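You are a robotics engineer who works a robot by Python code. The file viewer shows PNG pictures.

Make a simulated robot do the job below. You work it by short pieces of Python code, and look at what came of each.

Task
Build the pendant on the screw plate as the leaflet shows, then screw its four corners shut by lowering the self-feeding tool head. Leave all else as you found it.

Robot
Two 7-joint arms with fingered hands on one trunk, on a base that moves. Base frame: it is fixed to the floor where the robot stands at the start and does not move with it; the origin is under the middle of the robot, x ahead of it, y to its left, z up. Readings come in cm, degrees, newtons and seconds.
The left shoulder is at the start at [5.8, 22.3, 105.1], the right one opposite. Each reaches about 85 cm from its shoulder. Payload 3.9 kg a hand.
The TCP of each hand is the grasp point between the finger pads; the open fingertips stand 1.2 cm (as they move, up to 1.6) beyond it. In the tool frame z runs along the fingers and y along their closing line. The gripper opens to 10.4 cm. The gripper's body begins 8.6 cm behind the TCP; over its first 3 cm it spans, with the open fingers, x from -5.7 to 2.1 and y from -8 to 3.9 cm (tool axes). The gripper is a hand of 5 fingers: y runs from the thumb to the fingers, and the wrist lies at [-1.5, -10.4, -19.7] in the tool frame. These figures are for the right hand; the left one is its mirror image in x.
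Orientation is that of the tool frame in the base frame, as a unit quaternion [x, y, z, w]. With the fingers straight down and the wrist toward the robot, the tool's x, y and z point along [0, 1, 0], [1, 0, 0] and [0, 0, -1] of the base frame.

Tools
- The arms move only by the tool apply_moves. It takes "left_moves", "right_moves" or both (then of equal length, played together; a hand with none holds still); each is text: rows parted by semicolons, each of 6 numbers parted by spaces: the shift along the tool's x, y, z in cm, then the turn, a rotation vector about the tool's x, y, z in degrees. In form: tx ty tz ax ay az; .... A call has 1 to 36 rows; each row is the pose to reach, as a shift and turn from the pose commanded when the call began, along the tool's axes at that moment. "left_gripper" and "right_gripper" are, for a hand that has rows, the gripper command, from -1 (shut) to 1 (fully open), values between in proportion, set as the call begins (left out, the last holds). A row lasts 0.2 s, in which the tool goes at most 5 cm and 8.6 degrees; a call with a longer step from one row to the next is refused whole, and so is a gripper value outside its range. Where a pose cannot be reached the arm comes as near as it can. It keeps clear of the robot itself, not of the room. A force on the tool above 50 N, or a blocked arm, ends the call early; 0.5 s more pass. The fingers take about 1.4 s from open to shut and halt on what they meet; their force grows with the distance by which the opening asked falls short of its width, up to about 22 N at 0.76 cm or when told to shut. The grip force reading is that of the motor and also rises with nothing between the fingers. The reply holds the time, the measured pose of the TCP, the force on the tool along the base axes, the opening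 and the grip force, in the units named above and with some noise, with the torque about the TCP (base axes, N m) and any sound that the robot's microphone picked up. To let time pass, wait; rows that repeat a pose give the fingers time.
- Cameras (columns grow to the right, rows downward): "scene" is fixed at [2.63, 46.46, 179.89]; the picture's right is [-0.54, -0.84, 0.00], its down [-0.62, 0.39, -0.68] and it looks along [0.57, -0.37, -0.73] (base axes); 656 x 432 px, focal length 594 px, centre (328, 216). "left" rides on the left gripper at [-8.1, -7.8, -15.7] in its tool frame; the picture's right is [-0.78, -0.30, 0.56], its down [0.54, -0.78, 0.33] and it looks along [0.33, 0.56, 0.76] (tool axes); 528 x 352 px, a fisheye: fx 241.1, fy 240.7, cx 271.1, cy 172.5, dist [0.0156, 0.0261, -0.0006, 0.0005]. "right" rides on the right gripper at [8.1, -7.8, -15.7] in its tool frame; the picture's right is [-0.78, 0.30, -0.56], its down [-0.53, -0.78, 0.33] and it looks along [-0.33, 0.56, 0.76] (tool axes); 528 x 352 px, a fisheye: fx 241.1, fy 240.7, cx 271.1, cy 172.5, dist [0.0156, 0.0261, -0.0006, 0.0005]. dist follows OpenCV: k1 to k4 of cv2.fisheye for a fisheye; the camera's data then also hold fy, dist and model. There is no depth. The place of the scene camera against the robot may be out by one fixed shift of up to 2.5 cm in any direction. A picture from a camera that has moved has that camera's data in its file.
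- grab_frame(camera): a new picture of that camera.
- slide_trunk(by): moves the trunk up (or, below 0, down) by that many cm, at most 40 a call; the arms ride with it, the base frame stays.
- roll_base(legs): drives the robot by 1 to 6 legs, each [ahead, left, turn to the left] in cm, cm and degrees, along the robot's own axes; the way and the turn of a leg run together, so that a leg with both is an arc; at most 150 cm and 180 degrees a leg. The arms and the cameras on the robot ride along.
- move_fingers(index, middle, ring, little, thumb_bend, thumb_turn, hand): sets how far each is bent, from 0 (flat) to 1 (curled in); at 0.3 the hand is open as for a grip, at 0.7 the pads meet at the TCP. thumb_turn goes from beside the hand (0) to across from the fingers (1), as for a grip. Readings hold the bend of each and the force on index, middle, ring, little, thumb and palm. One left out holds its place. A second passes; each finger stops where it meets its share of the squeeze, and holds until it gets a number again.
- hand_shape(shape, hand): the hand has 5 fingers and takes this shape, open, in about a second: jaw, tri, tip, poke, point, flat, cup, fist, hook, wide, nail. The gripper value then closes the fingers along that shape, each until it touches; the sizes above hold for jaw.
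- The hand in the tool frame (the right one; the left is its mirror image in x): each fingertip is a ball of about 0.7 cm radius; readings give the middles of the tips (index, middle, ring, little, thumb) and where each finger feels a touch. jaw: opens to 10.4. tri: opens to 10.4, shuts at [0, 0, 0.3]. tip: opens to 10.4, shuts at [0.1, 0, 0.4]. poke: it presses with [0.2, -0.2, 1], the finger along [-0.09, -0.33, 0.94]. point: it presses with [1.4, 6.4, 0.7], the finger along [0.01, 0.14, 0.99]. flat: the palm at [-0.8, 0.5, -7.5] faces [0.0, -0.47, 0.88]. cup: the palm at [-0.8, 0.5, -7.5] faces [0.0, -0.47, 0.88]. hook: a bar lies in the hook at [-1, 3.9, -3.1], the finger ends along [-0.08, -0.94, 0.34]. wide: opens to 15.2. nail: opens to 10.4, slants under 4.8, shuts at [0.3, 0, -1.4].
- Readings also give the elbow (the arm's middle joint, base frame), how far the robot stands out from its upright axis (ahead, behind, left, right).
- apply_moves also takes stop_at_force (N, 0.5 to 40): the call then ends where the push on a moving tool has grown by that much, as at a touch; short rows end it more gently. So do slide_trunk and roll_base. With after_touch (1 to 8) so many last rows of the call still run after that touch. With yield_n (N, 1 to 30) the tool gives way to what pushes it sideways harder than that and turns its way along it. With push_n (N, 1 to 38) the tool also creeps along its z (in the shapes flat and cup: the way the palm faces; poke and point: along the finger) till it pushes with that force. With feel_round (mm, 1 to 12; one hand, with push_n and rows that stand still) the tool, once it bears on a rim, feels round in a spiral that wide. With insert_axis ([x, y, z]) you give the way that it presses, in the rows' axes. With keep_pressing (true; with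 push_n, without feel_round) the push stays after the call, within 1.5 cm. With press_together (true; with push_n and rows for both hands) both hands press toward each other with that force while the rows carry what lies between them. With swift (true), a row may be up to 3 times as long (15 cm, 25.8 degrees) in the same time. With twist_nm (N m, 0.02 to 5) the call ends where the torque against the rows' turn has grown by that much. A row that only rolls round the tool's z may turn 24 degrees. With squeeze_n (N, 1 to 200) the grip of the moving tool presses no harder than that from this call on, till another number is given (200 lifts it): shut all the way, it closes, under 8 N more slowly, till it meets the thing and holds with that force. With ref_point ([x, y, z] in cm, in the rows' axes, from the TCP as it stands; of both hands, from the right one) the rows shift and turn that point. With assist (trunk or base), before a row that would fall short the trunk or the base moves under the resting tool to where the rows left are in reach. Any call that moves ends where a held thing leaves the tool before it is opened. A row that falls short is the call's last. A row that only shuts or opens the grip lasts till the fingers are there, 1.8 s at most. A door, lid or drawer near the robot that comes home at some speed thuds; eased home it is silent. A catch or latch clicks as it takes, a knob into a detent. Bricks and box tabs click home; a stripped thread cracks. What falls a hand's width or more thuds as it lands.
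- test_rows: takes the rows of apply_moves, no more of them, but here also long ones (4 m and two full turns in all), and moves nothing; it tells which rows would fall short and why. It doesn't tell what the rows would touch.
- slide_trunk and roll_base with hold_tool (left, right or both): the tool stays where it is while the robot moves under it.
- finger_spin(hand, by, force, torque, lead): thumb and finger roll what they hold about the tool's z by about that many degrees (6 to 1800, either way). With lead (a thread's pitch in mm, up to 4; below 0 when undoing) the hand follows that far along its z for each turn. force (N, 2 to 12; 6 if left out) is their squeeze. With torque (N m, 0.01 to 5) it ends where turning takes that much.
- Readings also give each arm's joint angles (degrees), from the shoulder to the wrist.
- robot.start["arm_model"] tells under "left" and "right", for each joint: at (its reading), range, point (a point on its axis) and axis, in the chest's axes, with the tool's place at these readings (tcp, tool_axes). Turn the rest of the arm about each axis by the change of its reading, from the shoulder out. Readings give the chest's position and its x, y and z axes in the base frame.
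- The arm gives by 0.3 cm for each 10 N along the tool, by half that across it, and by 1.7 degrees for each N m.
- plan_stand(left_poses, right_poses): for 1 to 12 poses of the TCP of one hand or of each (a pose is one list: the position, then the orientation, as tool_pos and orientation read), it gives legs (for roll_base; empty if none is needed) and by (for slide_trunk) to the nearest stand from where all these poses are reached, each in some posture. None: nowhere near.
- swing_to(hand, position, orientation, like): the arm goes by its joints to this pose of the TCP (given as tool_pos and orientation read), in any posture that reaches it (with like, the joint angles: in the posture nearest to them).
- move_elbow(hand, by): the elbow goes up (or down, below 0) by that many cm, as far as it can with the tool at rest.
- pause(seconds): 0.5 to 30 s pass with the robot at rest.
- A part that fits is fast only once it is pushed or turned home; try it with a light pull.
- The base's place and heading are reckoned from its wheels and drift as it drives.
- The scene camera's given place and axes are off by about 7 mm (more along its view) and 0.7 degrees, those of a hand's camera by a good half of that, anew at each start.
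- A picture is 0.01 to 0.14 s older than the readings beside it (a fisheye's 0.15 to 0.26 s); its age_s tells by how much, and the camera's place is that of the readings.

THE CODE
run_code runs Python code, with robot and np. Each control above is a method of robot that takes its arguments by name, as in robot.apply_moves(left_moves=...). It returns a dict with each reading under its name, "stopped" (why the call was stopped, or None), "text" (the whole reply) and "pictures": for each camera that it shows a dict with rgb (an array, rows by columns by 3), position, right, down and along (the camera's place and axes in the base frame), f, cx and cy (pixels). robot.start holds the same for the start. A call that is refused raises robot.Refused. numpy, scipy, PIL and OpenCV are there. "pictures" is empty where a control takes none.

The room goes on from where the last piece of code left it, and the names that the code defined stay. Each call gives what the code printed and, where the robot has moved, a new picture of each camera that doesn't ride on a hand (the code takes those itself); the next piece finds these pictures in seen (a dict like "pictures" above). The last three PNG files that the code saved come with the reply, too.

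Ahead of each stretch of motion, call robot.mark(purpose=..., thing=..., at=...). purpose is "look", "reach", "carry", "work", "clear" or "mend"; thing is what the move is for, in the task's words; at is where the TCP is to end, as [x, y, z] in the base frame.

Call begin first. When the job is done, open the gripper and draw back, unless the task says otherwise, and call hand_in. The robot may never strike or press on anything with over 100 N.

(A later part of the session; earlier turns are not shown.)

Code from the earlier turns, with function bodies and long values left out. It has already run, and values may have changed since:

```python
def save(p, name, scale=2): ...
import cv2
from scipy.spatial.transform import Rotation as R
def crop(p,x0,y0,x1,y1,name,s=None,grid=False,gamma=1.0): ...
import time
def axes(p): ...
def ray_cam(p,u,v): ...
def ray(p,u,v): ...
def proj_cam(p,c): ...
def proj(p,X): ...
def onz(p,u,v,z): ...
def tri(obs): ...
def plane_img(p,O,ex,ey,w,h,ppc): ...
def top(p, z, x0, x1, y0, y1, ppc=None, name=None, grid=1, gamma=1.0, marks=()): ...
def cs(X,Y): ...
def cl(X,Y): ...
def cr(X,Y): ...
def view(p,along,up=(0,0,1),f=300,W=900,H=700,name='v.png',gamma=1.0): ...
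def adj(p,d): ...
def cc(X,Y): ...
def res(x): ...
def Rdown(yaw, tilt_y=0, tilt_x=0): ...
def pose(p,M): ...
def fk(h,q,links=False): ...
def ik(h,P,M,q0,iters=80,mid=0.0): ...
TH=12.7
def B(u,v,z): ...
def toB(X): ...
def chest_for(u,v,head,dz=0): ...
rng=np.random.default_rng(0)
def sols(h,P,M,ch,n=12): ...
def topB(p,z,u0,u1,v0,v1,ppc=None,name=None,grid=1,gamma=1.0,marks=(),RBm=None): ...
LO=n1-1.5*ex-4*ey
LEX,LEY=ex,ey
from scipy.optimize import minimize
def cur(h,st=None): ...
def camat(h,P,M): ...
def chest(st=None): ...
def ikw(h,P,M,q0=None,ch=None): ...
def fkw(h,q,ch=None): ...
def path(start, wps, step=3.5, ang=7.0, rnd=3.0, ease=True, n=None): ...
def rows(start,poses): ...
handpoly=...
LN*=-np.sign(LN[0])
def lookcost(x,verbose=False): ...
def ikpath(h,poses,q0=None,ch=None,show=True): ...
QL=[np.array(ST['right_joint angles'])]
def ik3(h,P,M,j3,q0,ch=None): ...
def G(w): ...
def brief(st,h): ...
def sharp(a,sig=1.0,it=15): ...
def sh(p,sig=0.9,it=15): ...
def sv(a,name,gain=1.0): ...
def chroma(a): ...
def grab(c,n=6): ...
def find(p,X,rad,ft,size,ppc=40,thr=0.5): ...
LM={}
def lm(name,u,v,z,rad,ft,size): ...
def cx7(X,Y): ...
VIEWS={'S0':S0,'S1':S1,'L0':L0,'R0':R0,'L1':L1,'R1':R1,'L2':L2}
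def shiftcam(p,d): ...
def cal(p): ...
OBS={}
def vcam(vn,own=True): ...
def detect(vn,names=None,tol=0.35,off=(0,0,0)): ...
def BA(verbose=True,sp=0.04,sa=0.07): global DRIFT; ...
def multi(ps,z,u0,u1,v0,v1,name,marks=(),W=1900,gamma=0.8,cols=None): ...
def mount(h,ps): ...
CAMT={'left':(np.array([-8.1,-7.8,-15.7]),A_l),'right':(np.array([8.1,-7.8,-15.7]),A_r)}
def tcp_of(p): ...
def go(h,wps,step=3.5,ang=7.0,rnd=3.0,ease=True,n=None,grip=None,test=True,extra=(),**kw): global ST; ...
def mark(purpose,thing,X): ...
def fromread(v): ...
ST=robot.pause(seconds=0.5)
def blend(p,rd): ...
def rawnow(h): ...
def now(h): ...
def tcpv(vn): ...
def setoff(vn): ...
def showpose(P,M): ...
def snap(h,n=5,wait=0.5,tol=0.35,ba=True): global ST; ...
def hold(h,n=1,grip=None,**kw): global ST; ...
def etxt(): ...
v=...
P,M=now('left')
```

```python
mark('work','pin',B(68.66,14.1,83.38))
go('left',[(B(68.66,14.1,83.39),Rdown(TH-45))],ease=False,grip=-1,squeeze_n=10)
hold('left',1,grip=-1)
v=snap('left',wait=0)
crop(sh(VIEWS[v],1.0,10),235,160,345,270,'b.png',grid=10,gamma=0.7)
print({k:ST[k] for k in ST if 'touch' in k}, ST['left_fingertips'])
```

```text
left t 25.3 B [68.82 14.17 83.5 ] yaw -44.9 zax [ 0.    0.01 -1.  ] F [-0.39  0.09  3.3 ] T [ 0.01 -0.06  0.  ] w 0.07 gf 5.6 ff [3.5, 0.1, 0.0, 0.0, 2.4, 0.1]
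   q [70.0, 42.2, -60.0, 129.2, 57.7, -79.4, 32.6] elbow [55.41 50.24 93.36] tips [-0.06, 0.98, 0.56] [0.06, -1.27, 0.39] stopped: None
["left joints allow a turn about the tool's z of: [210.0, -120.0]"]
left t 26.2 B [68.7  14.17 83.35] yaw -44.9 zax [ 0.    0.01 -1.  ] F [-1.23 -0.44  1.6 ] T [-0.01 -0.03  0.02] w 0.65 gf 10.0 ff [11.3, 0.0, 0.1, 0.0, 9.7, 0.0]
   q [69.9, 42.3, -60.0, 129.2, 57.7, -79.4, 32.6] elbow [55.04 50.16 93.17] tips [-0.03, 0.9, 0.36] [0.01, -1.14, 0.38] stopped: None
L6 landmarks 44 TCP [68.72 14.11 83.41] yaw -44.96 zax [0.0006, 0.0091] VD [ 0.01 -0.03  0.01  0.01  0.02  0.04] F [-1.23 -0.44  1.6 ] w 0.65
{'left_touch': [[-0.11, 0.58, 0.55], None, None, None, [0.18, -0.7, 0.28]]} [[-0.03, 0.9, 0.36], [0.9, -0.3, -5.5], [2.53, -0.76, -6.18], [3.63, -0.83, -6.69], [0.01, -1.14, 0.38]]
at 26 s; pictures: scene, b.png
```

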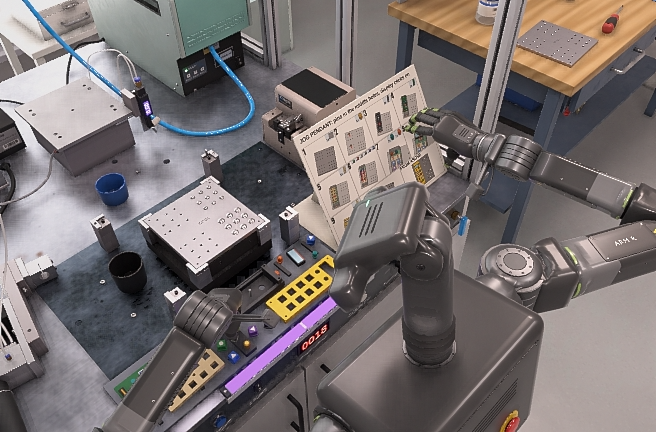

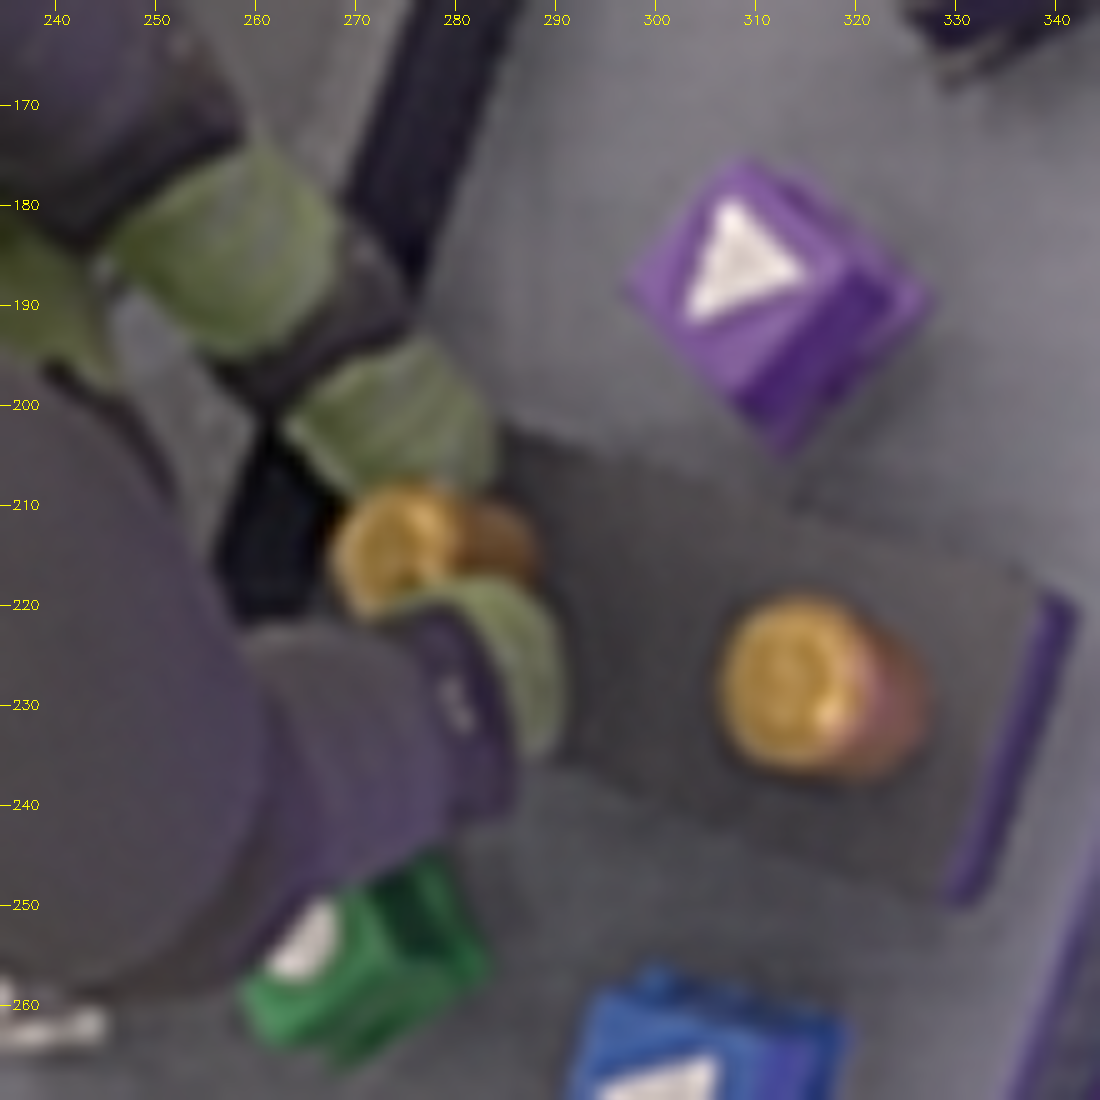

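```python
def LB(k): return toB(LM[k]['X'])
print(LB('h41'),LB('h11'))
P,M=now('left')
mark('carry','pin',B(96.15,7.65,92.1))
go('left',[(P+[0,0,2.4],M)],step=0.8,ease=False)
if ST['left_grasp_force']>5 and ST['left_grip_width']>0.4:
    go('left',[(B(73,13,92),Rdown(TH-42)),(B(90,8.5,94),Rdown(TH-25)),(B(96.15,7.65,92.1),Rdown(TH-20))],rnd=4)
    v=snap('left')
    crop(sh(VIEWS[v],1.0,10),245,170,345,260,'b.png',grid=10,gamma=0.8)
    crop(VIEWS[v],0,0,528,352,'a.png',grid=20)
    print({k:ST[k] for k in ST if 'touch' in k}, ST['left_fingertips'])
```

```text
[96.18  7.69 88.6 ] [86.2   7.66 88.6 ]
left t 27.4 B [68.85 14.06 85.73] yaw -44.9 zax [ 0.    0.01 -1.  ] F [-0.14 -0.17 -0.2 ] T [-0.02 -0.01  0.03] w 0.65 gf 10.0 ff [9.8, 0.1, 0.0, 0.0, 9.6, 0.0]
   q [72.9, 41.6, -58.2, 129.3, 61.2, -82.1, 33.2] elbow [56.21 49.74 94.18] tips [-0.03, 0.9, 0.36] [0.01, -1.14, 0.38] stopped: None
["left joints allow a turn about the tool's z of: [210.0, -160.0]"]
left t 30.5 B [96.12  7.68 92.  ] yaw -20.2 zax [ 0. -0. -1.] F [-0.01 -0.51 -0.6 ] T [ 0.02 -0.01 -0.03] w 0.66 gf 10.2 ff [10.0, 0.0, 0.1, 0.0, 9.9, 0.1]
   q [93.1, 7.6, -60.9, 57.9, 53.3, -75.6, 24.3] elbow [ 65.35  31.87 102.16] tips [-0.22, 0.95, 0.41] [-0.13, -1.17, 0.29] stopped: None
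["left joints allow a turn about the tool's z of: [50.0, -70.0]"]
L7 landmarks 15 TCP [96.1   7.61 92.  ] yaw -20.24 zax [0.0019, -0.0028] VD [-0.02 -0.   -0.02 -0.    0.   -0.01] F [ 0.31  0.03 -0.9 ] w 0.66
{'left_touch': [[-0.08, 0.48, 0.42], None, None, None, [0.04, -0.58, 0.22]]} [[-0.22, 0.95, 0.41], [0.88, -0.3, -5.9], [2.48, -0.39, -6.59], [3.77, -0.65, -7.06], [-0.13, -1.17, 0.29]]
at 31 s; pictures: scene, b.png, a.png
```

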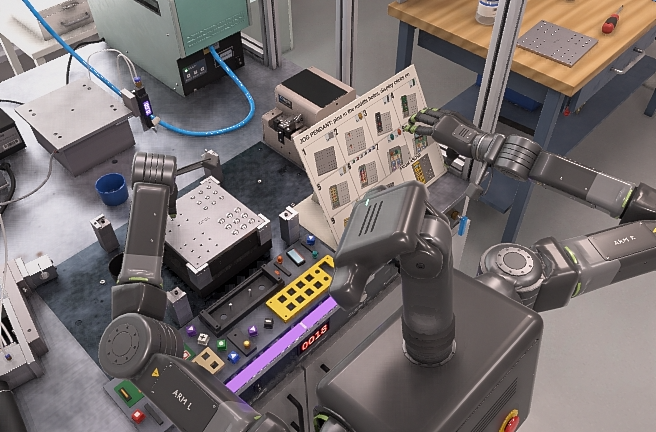

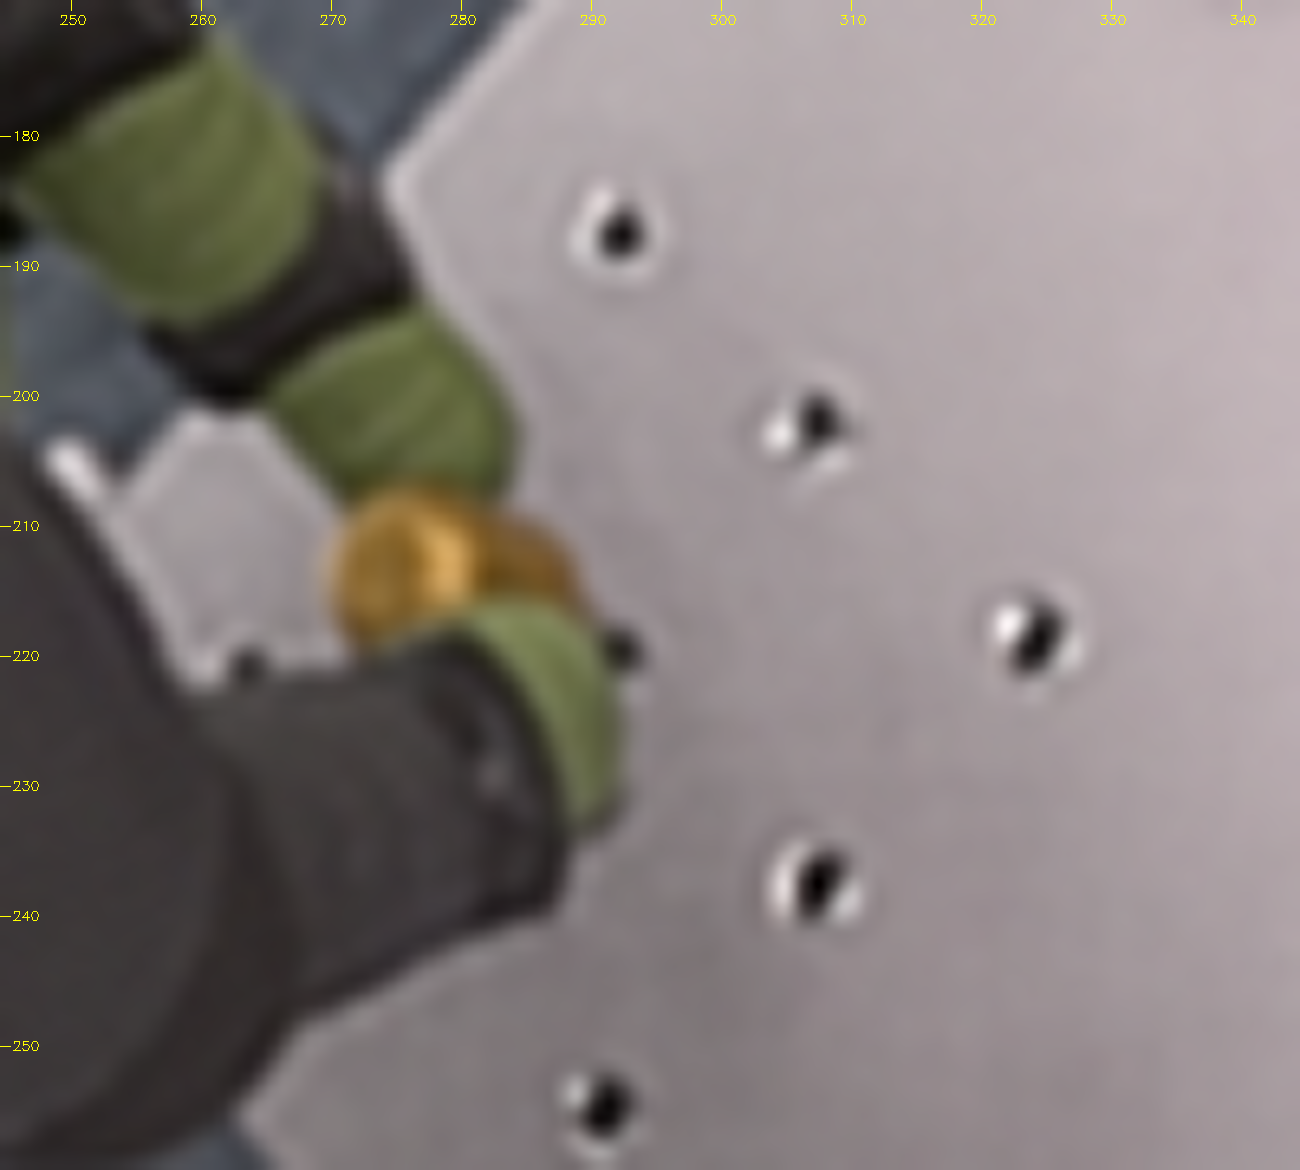

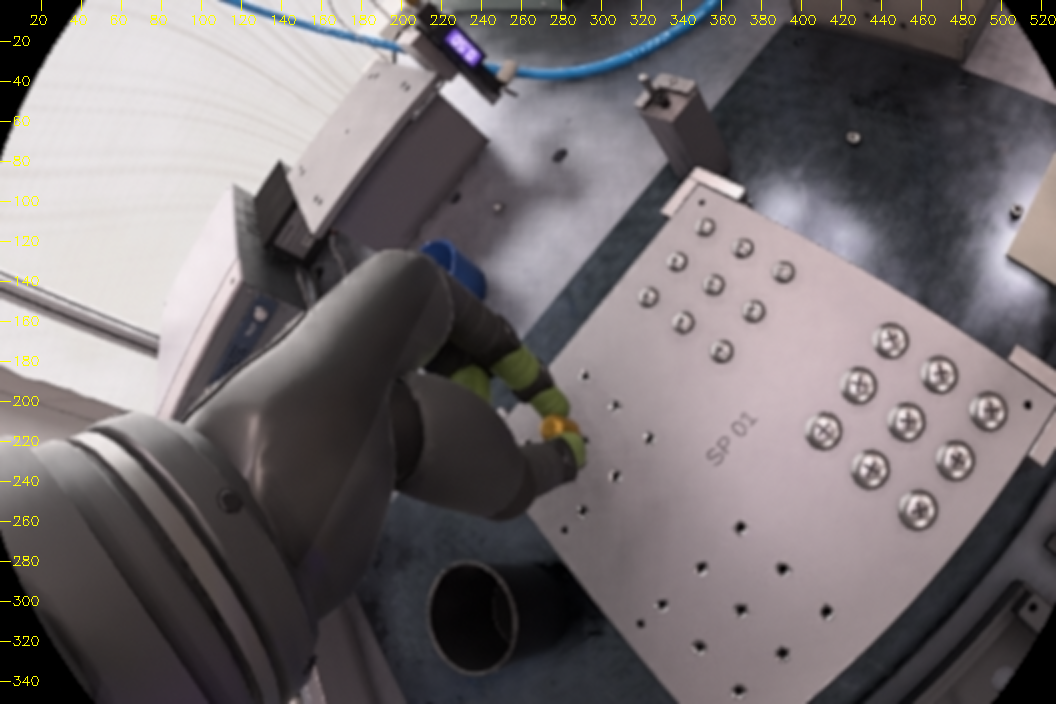

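```python
def gridfit():
    H=np.array([[LB('h%d%d'%(i,j)) for j in range(3)] for i in range(6)])
    A=[];b=[]
    for i in range(6):
        for j in range(3): A.append([i<3,i>=3,i%3-1,j-1]); b.append(H[i,j])
    c=np.linalg.lstsq(np.array(A,float),np.array(b),rcond=None)[0]; print('grid',c.tolist(),np.std(np.array(A,float)@c-np.array(b),0)); return c[0],c[1]
HN,HF=gridfit()
c=vcam('L7'); P,M=tcpv('L7')
for d in (0.56,1.4,2.2): print(d,proj(c,P+M@[-0.04,0.03,d]))
print(proj(c,B(*HF)))
tip=np.array([-0.1,0.03,2.1]); Mt=Rdown(TH-20)
T=B(*HF)-Mt@tip; print(toB(T))
mark('carry','pin',B(*toB(T)[:2],90.05))
go('left',[(B(*toB(T)[:2],91.4),Mt),(B(*toB(T)[:2],89.9),Mt)],step=0.3,rnd=0.1,ease=False,stop_at_force=3)
print({k:ST[k] for k in ST if 'touch' in k})
v=snap('left')
crop(sh(VIEWS[v],1.0,10),245,170,345,260,'b.png',grid=10,gamma=0.8)
```

```text
grid [[86.19559479658726, 7.612876776212071, 88.57505908535542], [96.18885364762878, 7.622324800969689, 88.57137853526652], [2.293677558664159, -0.0006669719084006865, 0.0033934880684715757], [-0.013917438265045823, -2.1884865255354677, 0.011204331549729895]] [0.03 0.01 0.03]
0.56 [275.83 214.17]
1.4 [281.19 216.08]
2.2 [285.96 217.77]
[291.82 220.2 ]
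[96.19  7.73 90.67]
left t 32.9 B [96.25  7.68 91.09] yaw -20.2 zax [ 0. -0. -1.] F [0.72 0.45 2.1 ] T [0.02 0.03 0.03] w 0.66 gf 10.0 ff [10.1, 0.0, 0.0, 0.1, 10.3, 0.0]
   q [92.1, 7.8, -61.0, 58.2, 52.7, -74.9, 24.4] elbow [ 65.12  31.88 101.96] tips [-0.22, 0.95, 0.41] [-0.13, -1.17, 0.29] stopped: stopped in row 7 (left hand): the force on the tool changed by as much as was asked; the commanded pose now lies on the row's line, as far along as the tool got
["left joints allow a turn about the tool's z of: [50.0, -70.0]", "stopped in row 7 (left hand): the force on the tool changed by as much as was asked; the commanded pose now lies on the row's line, as far along as the tool got"]
{'left_touch': [[-0.1, 0.55, 0.37], None, None, None, [0.06, -0.58, 0.25]]}
L8 landmarks 14 TCP [96.14  7.71 91.1 ] yaw -20.26 zax [0.0027, -0.0025] VD [ 0.    0.02  0.01  0.   -0.01 -0.01] F [-0.25  0.26  1.6 ] w 0.66
at 33 s; pictures: scene, b.png
```

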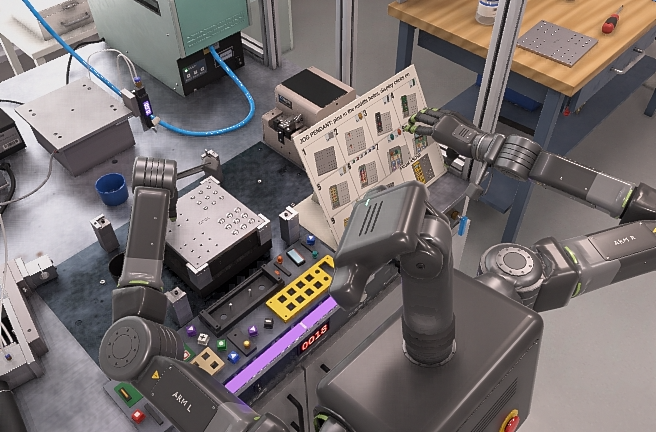

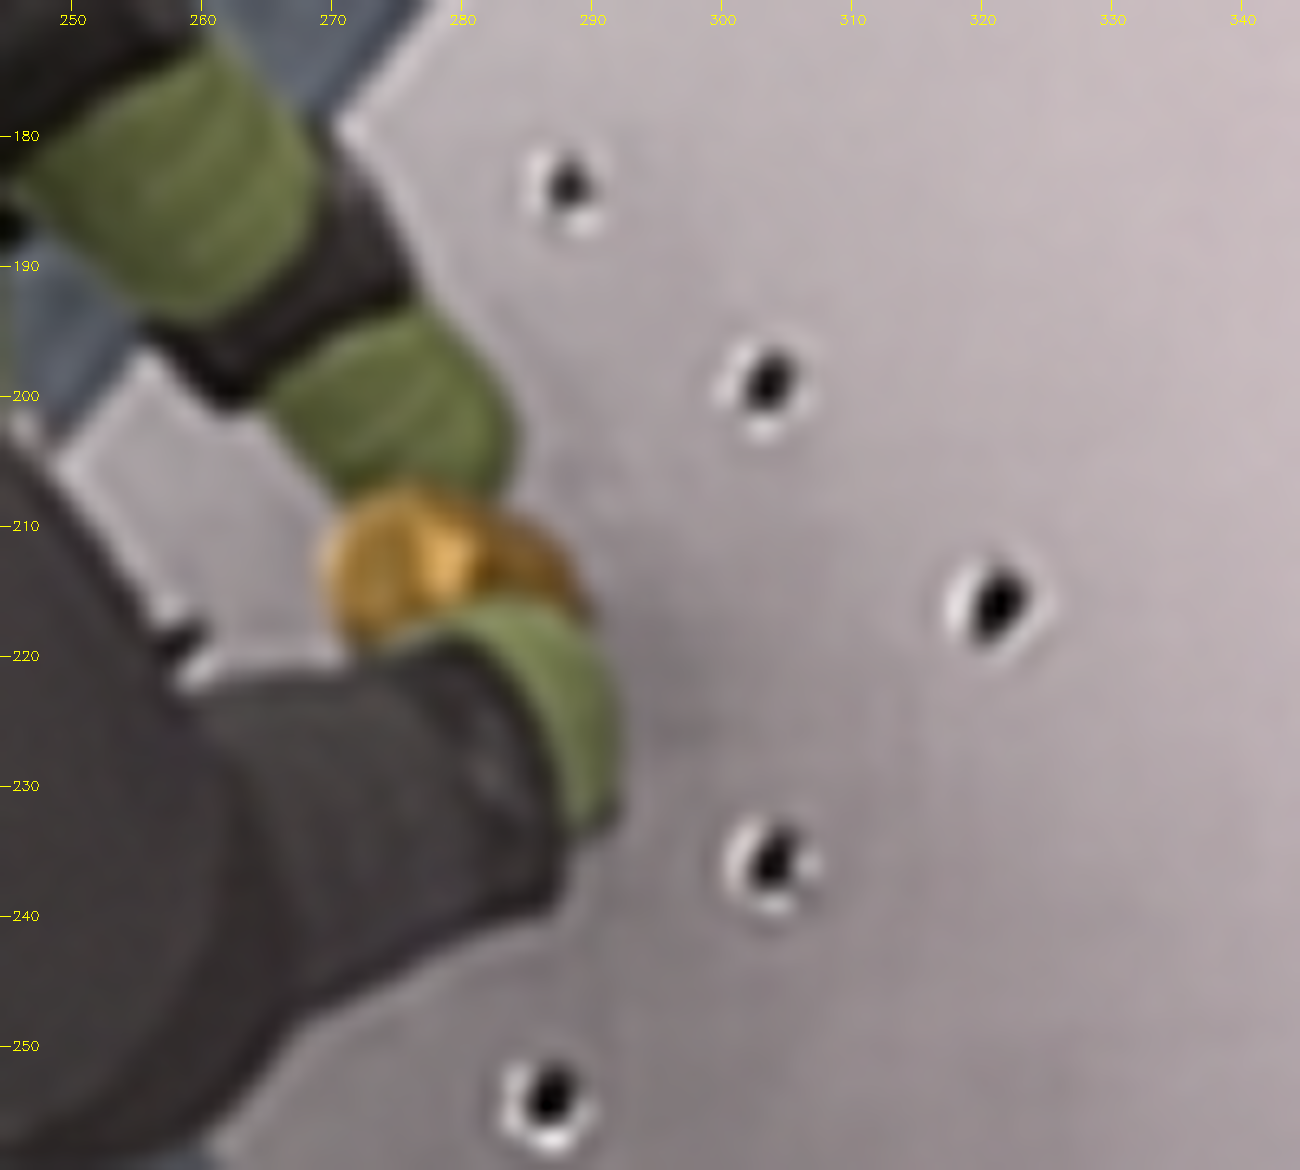

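```python
mark('work','pin',B(96.19,7.7,90.05))
hold('left',2,push_n=5,feel_round=4)
print({k:ST[k] for k in ST if 'touch' in k})
v=snap('left')
crop(sh(VIEWS[v],1.0,10),245,170,345,260,'b.png',grid=10,gamma=0.8)
```

```text
left t 50.3 B [95.89  7.94 91.06] yaw -20.2 zax [ 0. -0. -1.] F [-0.59  0.54  3.2 ] T [ 0.    0.02 -0.05] w 0.44 gf 9.8 ff [9.9, 0.0, 0.1, 0.1, 10.2, 0.1]
   q [91.1, 8.2, -59.5, 59.6, 51.5, -76.0, 24.4] elbow [ 65.3   32.28 101.29] tips [-0.18, 0.9, 0.49] [-0.13, -1.17, 0.29] stopped: None
['the left tool went since the first touch: [-0.39, 0.14, -0.01]']
{'left_touch': [[-0.09, 0.51, 0.38], None, None, None, [-0.01, -0.59, 0.28]], 'the left tool went since the first touch': [-0.39, 0.14, -0.01]}
L9 landmarks 15 TCP [95.84  7.94 91.04] yaw -20.19 zax [0.002, -0.0023] VD [ 0.02 -0.   -0.05 -0.   -0.02 -0.  ] F [-0.22 -0.05  3.9 ] w 0.44
at 51 s; pictures: scene, b.png
```

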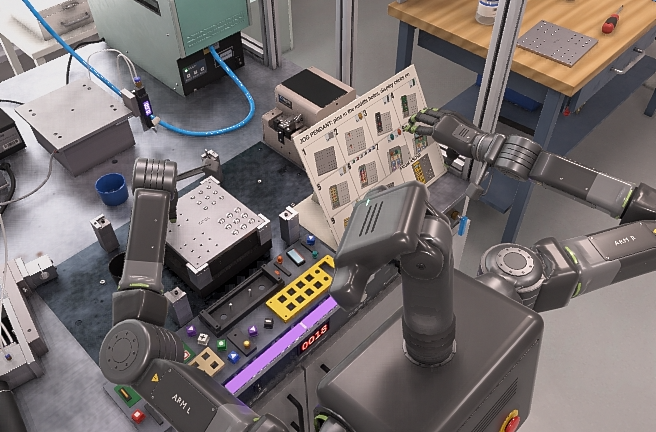

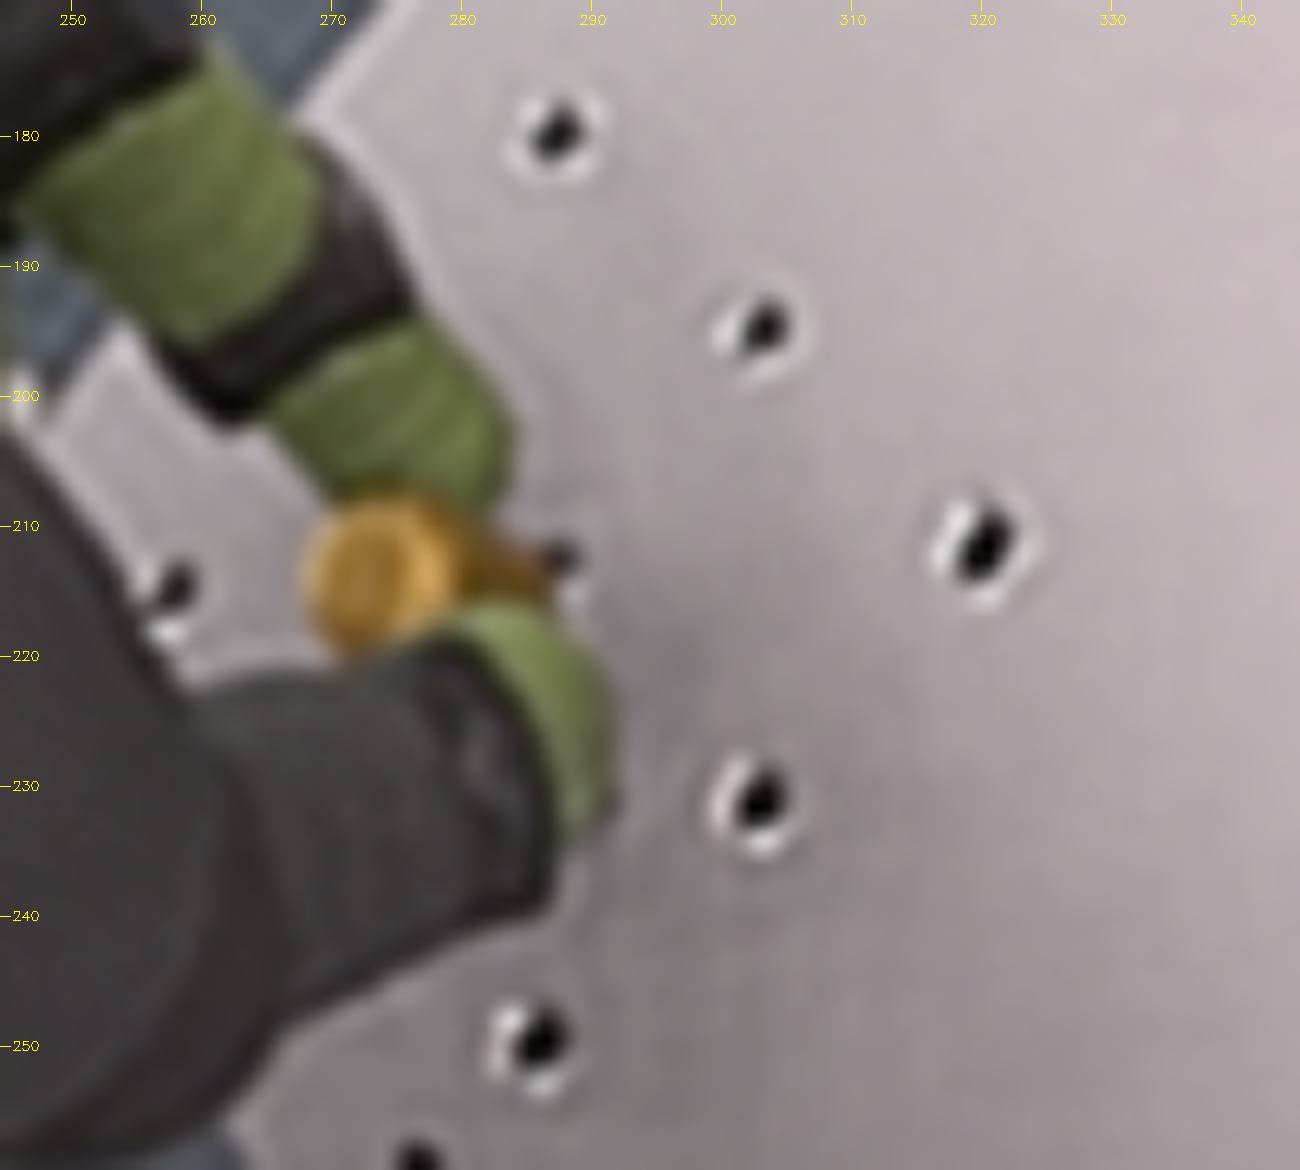

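```python
def spheres(h,P,M,elbow=None,opening=1.0):
    s=1 if h=='right' else -1
    T=[((0,0,0),1.5+opening),((-1,3,-3),2.8+opening/2),((0,-3,-4),2.2+opening/2),((-1.7,2,-7),4.3),((-1.5,-3,-10.5),4.8),((-1.5,-6.5,-14.5),4.6),((-1.5,-10.4,-19.7),5.2),((8.6,-8.5,-16.7),3.0),((4,-8,-16),2)]
    C=[P+M@(np.array(c)*[s,1,1]) for c,r in T]; Rr=[r for c,r in T]
    if elbow is not None:
        w=C[6]
        for f in (0.2,0.4,0.6,0.8,1.0): C.append(w+(elbow-w)*f); Rr.append(4.5+f*1.3)
    return np.array(C),np.array(Rr)
def boxd(X,lo,hi):
    d=np.maximum(np.array(lo)-X,X-np.array(hi)); return np.linalg.norm(np.maximum(d,0),axis=-1)+np.minimum(d.max(-1),0)
LOm=LO+B(-0.6,-0.1,-0.3)
def envd(C):
    Cb=toB(C); Lc=np.stack([(C-LOm)@LEX,(C-LOm)@LEY,(C-LOm)@LN],-1)
    ds=[boxd(Lc,(0,0,-1),(38,28.5,0)),boxd(Cb,(58,-60,0),(170,70,83.3)),boxd(Cb,(80.8,-7,0),(101.5,13,89.2)),boxd(Cb,(78.5,-12.5,0),(82.5,-8.5,89)),boxd(Cb,(78.5,16,0),(82.5,20,89)),
        boxd(Cb,(107,-12.5,0),(112,-8,90)),boxd(Cb,(107,16,0),(112,20,90)),boxd(Cb,(60,-59,0),(67,-53,200)),boxd(Cb,(58,61,0),(66,68,200)),boxd(Cb,(92,-50,0),(112,-22,94))]
    return np.min(ds,0)
LS=[];LR=[]
for u in (85,91,97):
    for yw in (0,-30,-60,-90):
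        for z in (91,96):
            C,Rr=spheres('left',B(u,7,z),Rdown(TH+yw),opening=2.5); LS.append(C); LR.append(Rr)
for uv_ in ((66,8),(74,7.8)):
    for yw in (10,-45):
        for z in (83,94):
            C,Rr=spheres('left',B(*uv_,z),Rdown(TH+yw),opening=2.5); LS.append(C); LR.append(Rr)
LS=np.vstack(LS); LR=np.concatenate(LR)
TG=[B(96.2,7.6,89),B(86.2,7.6,89),B(98,7.6,91),B(84,7.6,91)]
def obscost(x,verbose=False,useik=True):
    M=R.from_rotvec(x[3:6]/30).as_matrix(); P=B(*x[:3])-M@CAMT['right'][0]; c=camat('right',P,M); cost=0
    for w,t in zip((1,1,0.3,0.3),TG):
        uv=proj(c,t); dv=c['position']-t; d=np.linalg.norm(dv); el=np.degrees(np.arcsin(dv[2]/d))
        cost+=w*(d+0.4*max(0,el-38)+0.4*max(0,25-el))
        m=-cv2.pointPolygonTest(handpoly,(float(uv[0]),float(uv[1])),True)
        e=min(uv[0]-20,505-uv[0],uv[1]-20,332-uv[1],255-np.hypot(uv[0]-271,uv[1]-172))
        cost+=0.5*(max(0,25-m)+max(0,-e))
        if verbose: print('  ',uv,round(d,1),round(el))
    el=None
    if useik:
        q,e=ikw('right',P,M,q0=QL[0]); cost+=10*max(0,e-0.05)+0.5*max(0,30-q[3]); el=fkw('right',q)[2][3]
        if e<0.05: QL[0]=q
    C,Rr=spheres('right',P,M,el)
    if not useik:
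        w=C[6]; sh_=fkw('right',ST['right_joint angles'])[2][1]; cost+=5*max(0,np.linalg.norm(w-sh_)-59)
        C=np.vstack([C]+[w+(sh_-w)*f+[0,0,f*15] for f in (0.1,0.2,0.3)]); Rr=np.r_[Rr,4.7,5,5.3]
    de=(envd(C)-Rr); dl=(np.linalg.norm(C[:,None]-LS[None],axis=2)-Rr[:,None]-LR[None]).min(1)
    cost+=10*np.maximum(0,2-de).sum()+10*np.maximum(0,1.5-dl).sum()
    if verbose: print('  cam',x[:3],'TCP',toB(P),'wrist',toB(C[6]),'env %.1f left %.1f'%(de.min(),dl.min()),'axes',np.round(toB(M.T),2).tolist())
    return cost
out=[]; t=time.time()
for i in range(24):
    x0=np.r_[rng.uniform([74,-16,98],[95,-6,110]),R.random(random_state=i).as_rotvec()*30]
    s=minimize(lambda x:obscost(x,useik=False),x0,method='Nelder-Mead',options=dict(maxfev=900,initial_simplex=x0+np.vstack([np.zeros(6),np.diag([4,4,4,20,20,20])])))
    out.append((s.fun,s.x))
out.sort(key=lambda a:a[0]); print(time.time()-t)
for f_,x in out[:6]:
    print(round(f_,1)); obscost(x,True,False)
    M=R.from_rotvec(x[3:6]/30).as_matrix(); P=B(*x[:3])-M@CAMT['right'][0]
    print('   ',[(np.round(q).astype(int).tolist(),np.round(toB(e)).tolist()) for i,q,e in sols('right',P,M,chest(),5)])
```

```text
25.64848804473877
70.2
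   [202.85  81.52] 26.3 41
   [111.26  44.94] 23.8 47
   [228.03  78.36] 25.9 36
   [93.83 20.  ] 22.4 43
  cam [ 84.93  -8.64 106.4 ] TCP [99.36 -6.79 93.7 ] wrist [ 90.69 -15.43 112.38] env 2.0 left 1.5 axes [[-0.84, 0.5, -0.24], [0.49, 0.87, 0.07], [0.24, -0.06, -0.97]]
    [([124, 17, -136, 49, 159, -42, -59], [62.0, -24.0, 117.0]), ([83, -1, 1, 49, -153, 89, 123], [64.0, -15.0, 98.0])]
75.3
   [ 46.14 200.65] 22.9 39
   [149.22 221.53] 25.3 35
   [ 20.   216.16] 21.7 35
   [171.94 240.7 ] 25.2 29
  cam [ 96.87 -10.24 103.39] TCP [81.55 -2.2  94.81] wrist [ 91.06 -12.74 112.04] env 1.5 left 1.1 axes [[0.85, 0.07, -0.52], [-0.4, -0.56, -0.73], [-0.34, 0.83, -0.45]]
    [([109, 19, -97, 47, -48, 111, -54], [63.0, -25.0, 110.0]), ([108, 20, -93, 47, 130, -112, 127], [63.0, -25.0, 109.0]), ([113, 19, -108, 47, -39, 108, -58], [63.0, -24.0, 112.0]), ([109, 19, -97, 47, -48, 111, -54], [63.0, -25.0, 110.0]), ([107, 20, -92, 47, 129, -112, 127], [63.0, -25.0, 109.0])]
76.2
   [114.05  69.88] 25.7 49
   [ 47.36 154.2 ] 25.7 49
   [120.47  43.96] 24.7 44
   [ 20.   169.85] 24.8 44
  cam [ 91.17  -8.65 108.28] TCP [ 93.3  -12.    89.38] wrist [ 90.79 -19.15 110.38] env 2.0 left 1.5 axes [[-0.06, 0.97, 0.25], [0.93, 0.15, -0.33], [-0.36, 0.21, -0.91]]
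    [([94, 24, -62, 49, -103, 85, -160], [63.0, -28.0, 103.0]), ([113, -19, 111, 49, 90, 79, 148], [63.0, -7.0, 112.0]), ([110, 26, -102, 49, -69, 70, -162], [62.0, -28.0, 110.0]), ([120, 22, -132, 49, -42, 60, -169], [62.0, -26.0, 115.0])]
76.8
   [282.06  94.94] 30.4 38
   [218.86  43.01] 27.2 43
   [303.56  98.43] 30.1 34
   [212.81  20.  ] 25.6 41
  cam [ 82.06 -11.71 107.69] TCP [94.73 -8.09 93.57] wrist [ 89.84 -15.35 114.11] env 2.0 left 1.5 axes [[-0.95, 0.18, -0.24], [0.21, 0.97, -0.11], [0.21, -0.16, -0.97]]
    [([95, 20, -55, 52, -99, 84, 124], [63.0, -25.0, 103.0]), ([93, 20, -51, 52, 78, -86, -56], [63.0, -25.0, 103.0]), ([105, 24, -80, 52, -77, 73, 124], [63.0, -27.0, 108.0])]
79.2
   [ 50.77 252.19] 31.2 34
   [133.59 233.16] 30.1 35
   [ 36.29 271.69] 30.7 30
   [156.04 242.43] 29.1 31
  cam [ 87.69 -16.98 106.22] TCP [76.76 -3.18 98.27] wrist [ 82.44 -16.16 115.53] env 2.0 left 1.5 axes [[0.72, -0.35, -0.59], [-0.69, -0.35, -0.64], [0.02, 0.87, -0.49]]
    [([107, 38, -83, 78, -47, 99, -10], [59.0, -34.0, 109.0]), ([-54, 145, 66, 78, 151, -89, 157], [57.0, -33.0, 116.0]), ([-54, 145, 65, 78, 152, -89, 157], [57.0, -33.0, 117.0]), ([90, 32, -52, 78, -64, 113, 0], [61.0, -31.0, 101.0]), ([-59, 143, 74, 78, -34, 91, -19], [58.0, -34.0, 114.0])]
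79.6
   [126.62  82.89] 33.1 27
   [168.74 141.08] 28.3 32
   [106.66  77.38] 33.4 23
   [166.25 163.1 ] 26.6 29
  cam [ 76.43 -14.39 103.86] TCP [73.55 -0.02 91.28] wrist [ 66.26 -17.64 102.9 ] env 2.0 left 1.5 axes [[0.91, -0.03, 0.4], [0.39, -0.17, -0.9], [0.09, 0.99, -0.14]]
    [([53, 47, -36, 122, -101, 70, -42], [49.0, -39.0, 89.0]), ([131, 53, -133, 122, -69, 18, -49], [51.0, -41.0, 115.0]), ([-34, 142, 25, 122, -157, -8, 48], [51.0, -35.0, 123.0]), ([-45, 130, 42, 122, -62, 15, -55], [51.0, -40.0, 116.0])]
at 51 s; pictures: none, as the robot has not moved
```

```python
def obscost2(x,verbose=False):
    M=R.from_rotvec(x[3:6]/30).as_matrix(); P=B(*x[:3])-M@CAMT['right'][0]; c=camat('right',P,M); cost=0
    for w,t in zip((1,1,0.4,0.4),TG):
        uv=proj(c,t); dv=c['position']-t; d=np.linalg.norm(dv); el=np.degrees(np.arcsin(dv[2]/d))
        cost+=w*(d+0.7*max(0,el-35))
        m=-cv2.pointPolygonTest(handpoly,(float(uv[0]),float(uv[1])),True)
        e=min(uv[0]-25,505-uv[0],uv[1]-25,332-uv[1],245-np.hypot(uv[0]-271,uv[1]-172))
        cost+=0.5*(max(0,25-m)+max(0,-e))
        if verbose: print('  ',uv,round(d,1),round(el))
    q,e,mg=ik3('right',P,M,x[6]*3,QL[0]); cost+=10*max(0,e-0.05)+0.5*max(0,35-q[3])+0.5*max(0,10-mg); el=fkw('right',q)[2][3]
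    if e<0.05 and mg>0: QL[0]=q
    C,Rr=spheres('right',P,M,el)
    de=(envd(C)-Rr); dl=(np.linalg.norm(C[:,None]-LS[None],axis=2)-Rr[:,None]-LR[None]).min(1)
    cost+=10*np.maximum(0,2.5-de).sum()+10*np.maximum(0,1.5-dl).sum()
    if verbose: print('  cam',x[:3],'TCP',toB(P),'wrist',toB(C[6]),'env %.1f left %.1f'%(de.min(),dl.min()),'axes',np.round(toB(M.T),2).tolist(),np.round(q),e,toB(el))
    return cost
cand=[]
for k,q0 in ((2,[110,26,-102,49,111,-70,18]),(0,[105,20,-90,49,110,-65,-55]),(1,[108,20,-93,47,130,-112,127])):
    QL=[np.array(q0,float)]; x0=np.r_[out[k][1],q0[2]/3]
    for rep in range(2):
        s=minimize(obscost2,x0,method='Nelder-Mead',options=dict(maxfev=900,initial_simplex=x0+np.vstack([np.zeros(7),np.diag([2,-2,-2,6,6,6,4])]))); x0=s.x
    print(k,s.fun); obscost2(s.x,True); cand.append((s.x,QL[0].copy()))
```

```text
2 95.30796106062151
   [104.75  53.34] 24.6 50
   [ 49.23 151.09] 25.2 48
   [107.25  25.58] 23.4 46
   [ 24.57 172.58] 24.5 43
  cam [ 92.89  -7.83 107.81] TCP [ 91.39 -12.21  89.06] wrist [ 92.14 -18.16 110.57] env 2.4 left 1.5 axes [[0.05, 0.98, 0.2], [0.87, 0.06, -0.5], [-0.5, 0.2, -0.84]] [ 119.   16. -137.   42.  143.  -71.   14.] 0.0010342033655998954 [ 62.52 -23.6  114.35]
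0 79.8814754574686
   [181.35  95.47] 26.2 39
   [91.37 52.72] 23.9 44
   [206.64  92.53] 25.8 34
   [75.86 25.  ] 22.6 40
  cam [ 85.36  -9.6  105.52] TCP [100.82  -5.86  94.58] wrist [ 90.85 -16.74 111.33] env 2.5 left 1.5 axes [[-0.83, 0.48, -0.27], [0.44, 0.87, 0.21], [0.34, 0.05, -0.94]] [ 119.   21. -124.   49.  154.  -40.  -64.] 0.0032898700629071646 [ 61.98 -25.69 114.04]
1 93.64831858278038
   [ 86.24 245.06] 24.2 37
   [180.67 246.75] 27.3 32
   [ 66.95 263.54] 22.9 33
   [204.14 260.51] 27.5 27
  cam [ 99.16 -11.57 103.54] TCP [84.57 -2.89 94.34] wrist [ 93.36 -12.41 112.52] env 2.0 left 0.5 axes [[0.84, -0.09, -0.53], [-0.48, -0.59, -0.65], [-0.26, 0.8, -0.54]] [ 117.    8. -134.   31.  159. -110.  118.] 0.0037125293811140054 [ 63.72 -18.6  113.38]
at 51 s; pictures: none, as the robot has not moved
```

```python
x=cand[1][0].copy(); x[2]+=0.7
OM=R.from_rotvec(x[3:6]/30).as_matrix(); OP=B(*x[:3])-OM@CAMT['right'][0]
qO,e,mg=ik3('right',OP,OM,-110,cand[1][1]); print(qO,e,mg)
Cl,Rl=spheres('left',*now('left'),elbow=np.array(ST['left_elbow']))
def simswing(h,qa,qb,opening=5,n=25,show=True):
    worst=[]
    for f in np.linspace(0,1,n):
        q=np.array(qa)*(1-f)+np.array(qb)*f; P,M,pts=fkw(h,q); C,Rr=spheres(h,P,M,pts[3],opening)
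        de=envd(C)-Rr; dl=(np.linalg.norm(C[:,None]-Cl[None],axis=2)-Rr[:,None]-Rl[None]).min()
        worst.append((de.min(),dl))
        if show and int(f*(n-1))%3==0: print('  %.2f'%f,np.round(toB(P),1),'env %.1f (%d) left %.1f'%(de.min(),de.argmin(),dl))
    return np.min(worst,0)
q0=ST['right_joint angles']
print('direct',simswing('right',q0,qO))
for P,M in ((B(72,-12,108),Rdown(TH+20,0,-10)),(B(70,-20,112),Rdown(TH+10,0,-25)),(B(76,-8,110),Rdown(TH+30,0,-15))):
    q,e,mg=ik3('right',P,M,-95,[100,50,-95,115,70,-80,30]); print('via',toB(P),np.round(q),e,mg,simswing('right',q0,q))
```

```text
[ 114.24   22.96 -110.     48.5   136.98  -43.46  -56.8 ] 0.0012198800271796262 27.01970194221346
  0.00 [ 67.2 -41.3  97. ] env 3.0 (0) left 39.0
  0.12 [ 73.3 -35.3  99. ] env -1.3 (0) left 31.3
  0.25 [ 80.  -33.  104.3] env -4.5 (0) left 26.8
  0.29 [ 82.5 -33.2 106. ] env -5.5 (0) left 26.6
  0.38 [ 87.7 -34.5 108.3] env -3.3 (3) left 28.0
  0.50 [ 95.4 -37.1 107.9] env -3.4 (4) left 31.8
  0.62 [101.3 -36.9 103.3] env -2.7 (5) left 29.9
  0.75 [104.2 -31.4  97.3] env -3.2 (0) left 24.4
  0.88 [103.8 -20.5  93.7] env -5.0 (0) left 16.5
  1.00 [100.8  -5.9  95.3] env -0.4 (0) left 3.7
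direct [-6.08  3.7 ]
  0.00 [ 67.2 -41.3  97. ] env 3.0 (0) left 39.0
  0.12 [ 70.3 -30.6 104.2] env 3.9 (0) left 27.1
  0.25 [ 71.2 -26.  114.9] env 8.5 (1) left 23.2
  0.29 [ 71.5 -26.  118.2] env 9.7 (1) left 24.0
  0.38 [ 72.6 -27.6 123.5] env 8.2 (7) left 26.9
  0.50 [ 76.1 -31.  126.3] env 8.7 (7) left 27.6
  0.62 [ 80.4 -31.4 123.5] env 12.2 (0) left 25.5
  0.75 [ 82.2 -27.  117.6] env 6.1 (0) left 20.7
  0.88 [ 79.4 -19.6 111.7] env 1.0 (0) left 13.9
  1.00 [ 72. -12. 108.] env 4.8 (0) left 10.1
via [ 72. -12. 108.] [141.  61. -95. 121.  91. -71.  45.] 0.01668511586265455 22.750718262686192 [ 0.95 10.14]
  0.00 [ 67.2 -41.3  97. ] env 3.0 (0) left 39.0
  0.12 [ 69.5 -31.1 104.8] env 4.9 (0) left 27.9
  0.25 [ 69.3 -27.  115.9] env 10.9 (1) left 25.2
  0.29 [ 69.  -27.2 119.4] env 12.4 (1) left 26.4
  0.38 [ 68.9 -29.3 125. ] env 8.7 (7) left 30.3
  0.50 [ 70.5 -34.  128.7] env 6.6 (7) left 32.7
  0.62 [ 73.8 -36.2 126.8] env 11.6 (0) left 32.2
  0.75 [ 76.1 -33.7 121.7] env 11.5 (0) left 29.5
  0.88 [ 75.1 -27.4 116.2] env 7.0 (0) left 23.3
  1.00 [ 70. -20. 112.] env 8.1 (0) left 18.1
via [ 70. -20. 112.] [149.  78. -95. 130.  83. -72.  47.] 0.002407747938541598 14.24977566410712 [ 2.93 18.08]
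  0.00 [ 67.2 -41.3  97. ] env 3.0 (0) left 39.0
  0.12 [ 70.7 -31.1 103.5] env 3.1 (0) left 27.5
  0.25 [ 72.4 -26.3 113.5] env 6.8 (1) left 22.7
  0.29 [ 73.  -26.1 116.7] env 7.7 (1) left 23.0
  0.38 [ 74.6 -27.1 122. ] env 8.2 (7) left 25.2
  0.50 [ 78.6 -29.7 125.4] env 8.4 (7) left 25.8
  0.62 [ 83.1 -29.5 123.4] env 11.6 (1) left 23.5
  0.75 [ 85.4 -24.8 118.3] env 7.0 (0) left 18.6
  0.88 [ 83.1 -16.7 113.1] env 1.6 (0) left 10.8
  1.00 [ 76.  -8. 110.] env 4.6 (0) left 4.7
via [ 76.  -8. 110.] [138.  55. -95. 113.  93. -61.  35.] 0.019211208903820293 30.69993914569642 [0.58 4.68]
at 51 s; pictures: none, as the robot has not moved
```

```python
def simrows(h,poses,q0,opening=1.0,other=None,show=True):
    o=ikpath(h,poses,q0,show=show); w=[]
    for (P,M),(q,e) in zip(poses,o):
        C,Rr=spheres(h,P,M,fkw(h,q)[2][3],opening); de=envd(C)-Rr
        dl=(np.linalg.norm(C[:,None]-other[0][None],axis=2)-Rr[:,None]-other[1][None]).min() if other else 99
        w.append((de.min(),de.argmin(),dl,e))
    w=np.array(w); i=w[:,0].argmin(); print('env %.1f (sphere %d, row %d) other %.1f ikerr %.2f'%(w[i,0],w[i,1],i,w[:,2].min(),w[:,3].max()))
for P,M in ((B(72,-30,114),Rdown(TH+10,-10,-55)),(B(72,-28,116),Rdown(TH+10,0,-60)),(B(70,-34,112),Rdown(TH+5,-10,-50)),(B(74,-26,118),Rdown(TH+15,0,-65))):
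    q,e,mg=ik3('right',P,M,-90,[120,100,-90,120,70,-30,30]); print('via',toB(P),np.round(q),e,mg,simswing('right',q0,q,show=False))
    ps=path((P,M),[(B(88,-10,112),Rdown(TH+45,0,-25)),(B(99,-7,101),OM),(OP,OM)],rnd=6)
    simrows('right',ps,q,other=(Cl,Rl))
```

```text
via [ 72. -30. 114.] [133. 103. -90. 132.  64. -35.  27.] 0.0027852265552524504 11.651656194112803 [ 2.98 26.32]
[ 72.9 -28.8 113.9] [133 100 -90 131  66 -36  27] 0.01 elbow [ 29. -48. 103.]
[ 77.  -23.7 113.4] [131  87 -91 123  76 -38  21] 0.02 elbow [ 35. -48. 107.]
[ 81.1 -18.6 112.9] [130  73 -92 111  90 -40  12] 0.0 elbow [ 42. -46. 111.]
[ 85.2 -13.5 112.3] [127  59 -91  97 104 -44  -1] 0.02 elbow [ 48. -43. 113.]
[ 89.5 -10.  110.1] [122  48 -90  82 113 -48 -14] 0.01 elbow [ 54. -38. 114.]
[ 94.   -8.4 106. ] [117  38 -90  69 114 -51 -29] 0.01 elbow [ 58. -34. 113.]
[ 98.1  -7.1 101.1] [112  30 -89  57 115 -52 -42] 0.01 elbow [ 61. -30. 111.]
[100.5  -6.   96.2] [107  25 -89  49 115 -51 -49] 0.01 elbow [ 62. -28. 109.]
[100.8  -5.9  95.3] [106  24 -89  49 115 -50 -50] 0.02 elbow [ 63. -27. 108.]
env 1.4 (sphere 10, row 15) other 5.7 ikerr 0.02
via [ 72. -28. 116.] [133. 102. -90. 135.  53. -33.  48.] 0.0013196800892646902 9.46955436174153 [ 2.98 24.92]
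[ 73.  -26.9 115.7] [132  99 -90 133  56 -33  45] 0.01 elbow [ 29. -48. 103.]
[ 77.5 -21.8 114.6] [130  85 -90 123  73 -35  31] 0.0 elbow [ 36. -48. 107.]
[ 82.  -16.8 113.5] [129  71 -91 109  92 -38  14] 0.0 elbow [ 43. -46. 111.]
[ 86.5 -12.  112.1] [125  56 -90  93 108 -44  -4] 0.02 elbow [ 50. -41. 114.]
[ 91.2  -9.2 108.8] [120  44 -89  77 114 -50 -20] 0.01 elbow [ 55. -37. 114.]
[ 95.9  -7.8 104. ] [115  35 -89  64 115 -52 -35] 0.01 elbow [ 59. -33. 112.]
[99.7 -6.5 98.6] [109  26 -89  52 115 -52 -47] 0.02 elbow [ 62. -28. 110.]
[100.8  -5.9  95.3] [106  24 -89  49 115 -50 -50] 0.0 elbow [ 63. -27. 108.]
[100.8  -5.9  95.3] [106  24 -89  49 115 -50 -50] 0.0 elbow [ 63. -27. 108.]
env 1.4 (sphere 10, row 14) other 5.7 ikerr 0.02
via [ 70. -34. 112.] [136. 108. -90. 132.  69. -43.  21.] 0.0010766392969015887 11.569510282328793 [ 2.98 28.08]
[ 70.9 -32.8 112. ] [136 105 -90 131  70 -43  21] 0.0 elbow [ 27. -48. 101.]
[ 74.9 -27.4 112. ] [134  92 -92 125  76 -44  20] 0.01 elbow [ 33. -48. 105.]
[ 79.  -22.1 112. ] [133  79 -93 116  85 -43  15] 0.02 elbow [ 39. -47. 109.]
[ 83.  -16.7 112. ] [130  66 -94 104  98 -43   6] 0.02 elbow [ 45. -45. 112.]
[ 87.1 -11.8 111.5] [126  54 -92  90 110 -46  -7] 0.01 elbow [ 51. -41. 114.]
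[ 91.5  -9.1 108.5] [120  43 -91  76 115 -50 -21] 0.01 elbow [ 56. -37. 114.]
[ 96.1  -7.8 103.8] [115  34 -90  63 115 -52 -36] 0.01 elbow [ 59. -32. 112.]
[99.7 -6.5 98.6] [110  26 -90  51 116 -52 -48] 0.02 elbow [ 62. -28. 110.]
[100.8  -5.9  95.3] [106  24 -90  49 116 -50 -50] 0.0 elbow [ 63. -27. 109.]
[100.8  -5.9  95.3] [106  24 -90  49 116 -50 -50] 0.0 elbow [ 63. -27. 109.]
env 1.5 (sphere 10, row 16) other 5.7 ikerr 0.02
via [ 74. -26. 118.] [130.  97. -90. 131.  45. -24.  56.] 0.014888507308149201 12.895572367002956 [ 2.94 22.99]
[ 74.9 -25.  117.6] [128  95 -89 129  50 -25  51] 0.01 elbow [ 31. -48. 104.]
[ 78.8 -20.5 115.9] [127  83 -89 120  74 -29  29] 0.01 elbow [ 37. -48. 108.]
[ 82.7 -16.  114.3] [127  69 -90 108  94 -35  11] 0.0 elbow [ 44. -45. 111.]
[ 86.7 -11.8 112.3] [124  55 -89  92 108 -44  -5] 0.01 elbow [ 50. -41. 113.]
[ 91.1  -9.2 108.8] [120  44 -89  77 113 -50 -19] 0.01 elbow [ 55. -37. 114.]
[ 95.9  -7.8 104.1] [115  35 -89  64 114 -52 -35] 0.01 elbow [ 59. -33. 112.]
[99.7 -6.5 98.7] [109  26 -88  52 114 -53 -47] 0.02 elbow [ 62. -28. 110.]
[100.8  -5.9  95.3] [106  24 -88  49 114 -50 -50] 0.0 elbow [ 63. -27. 108.]
[100.8  -5.9  95.3] [106  24 -88  49 114 -50 -50] 0.0 elbow [ 63. -27. 108.]
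env 1.4 (sphere 10, row 14) other 5.7 ikerr 0.02
at 51 s; pictures: none, as the robot has not moved
```

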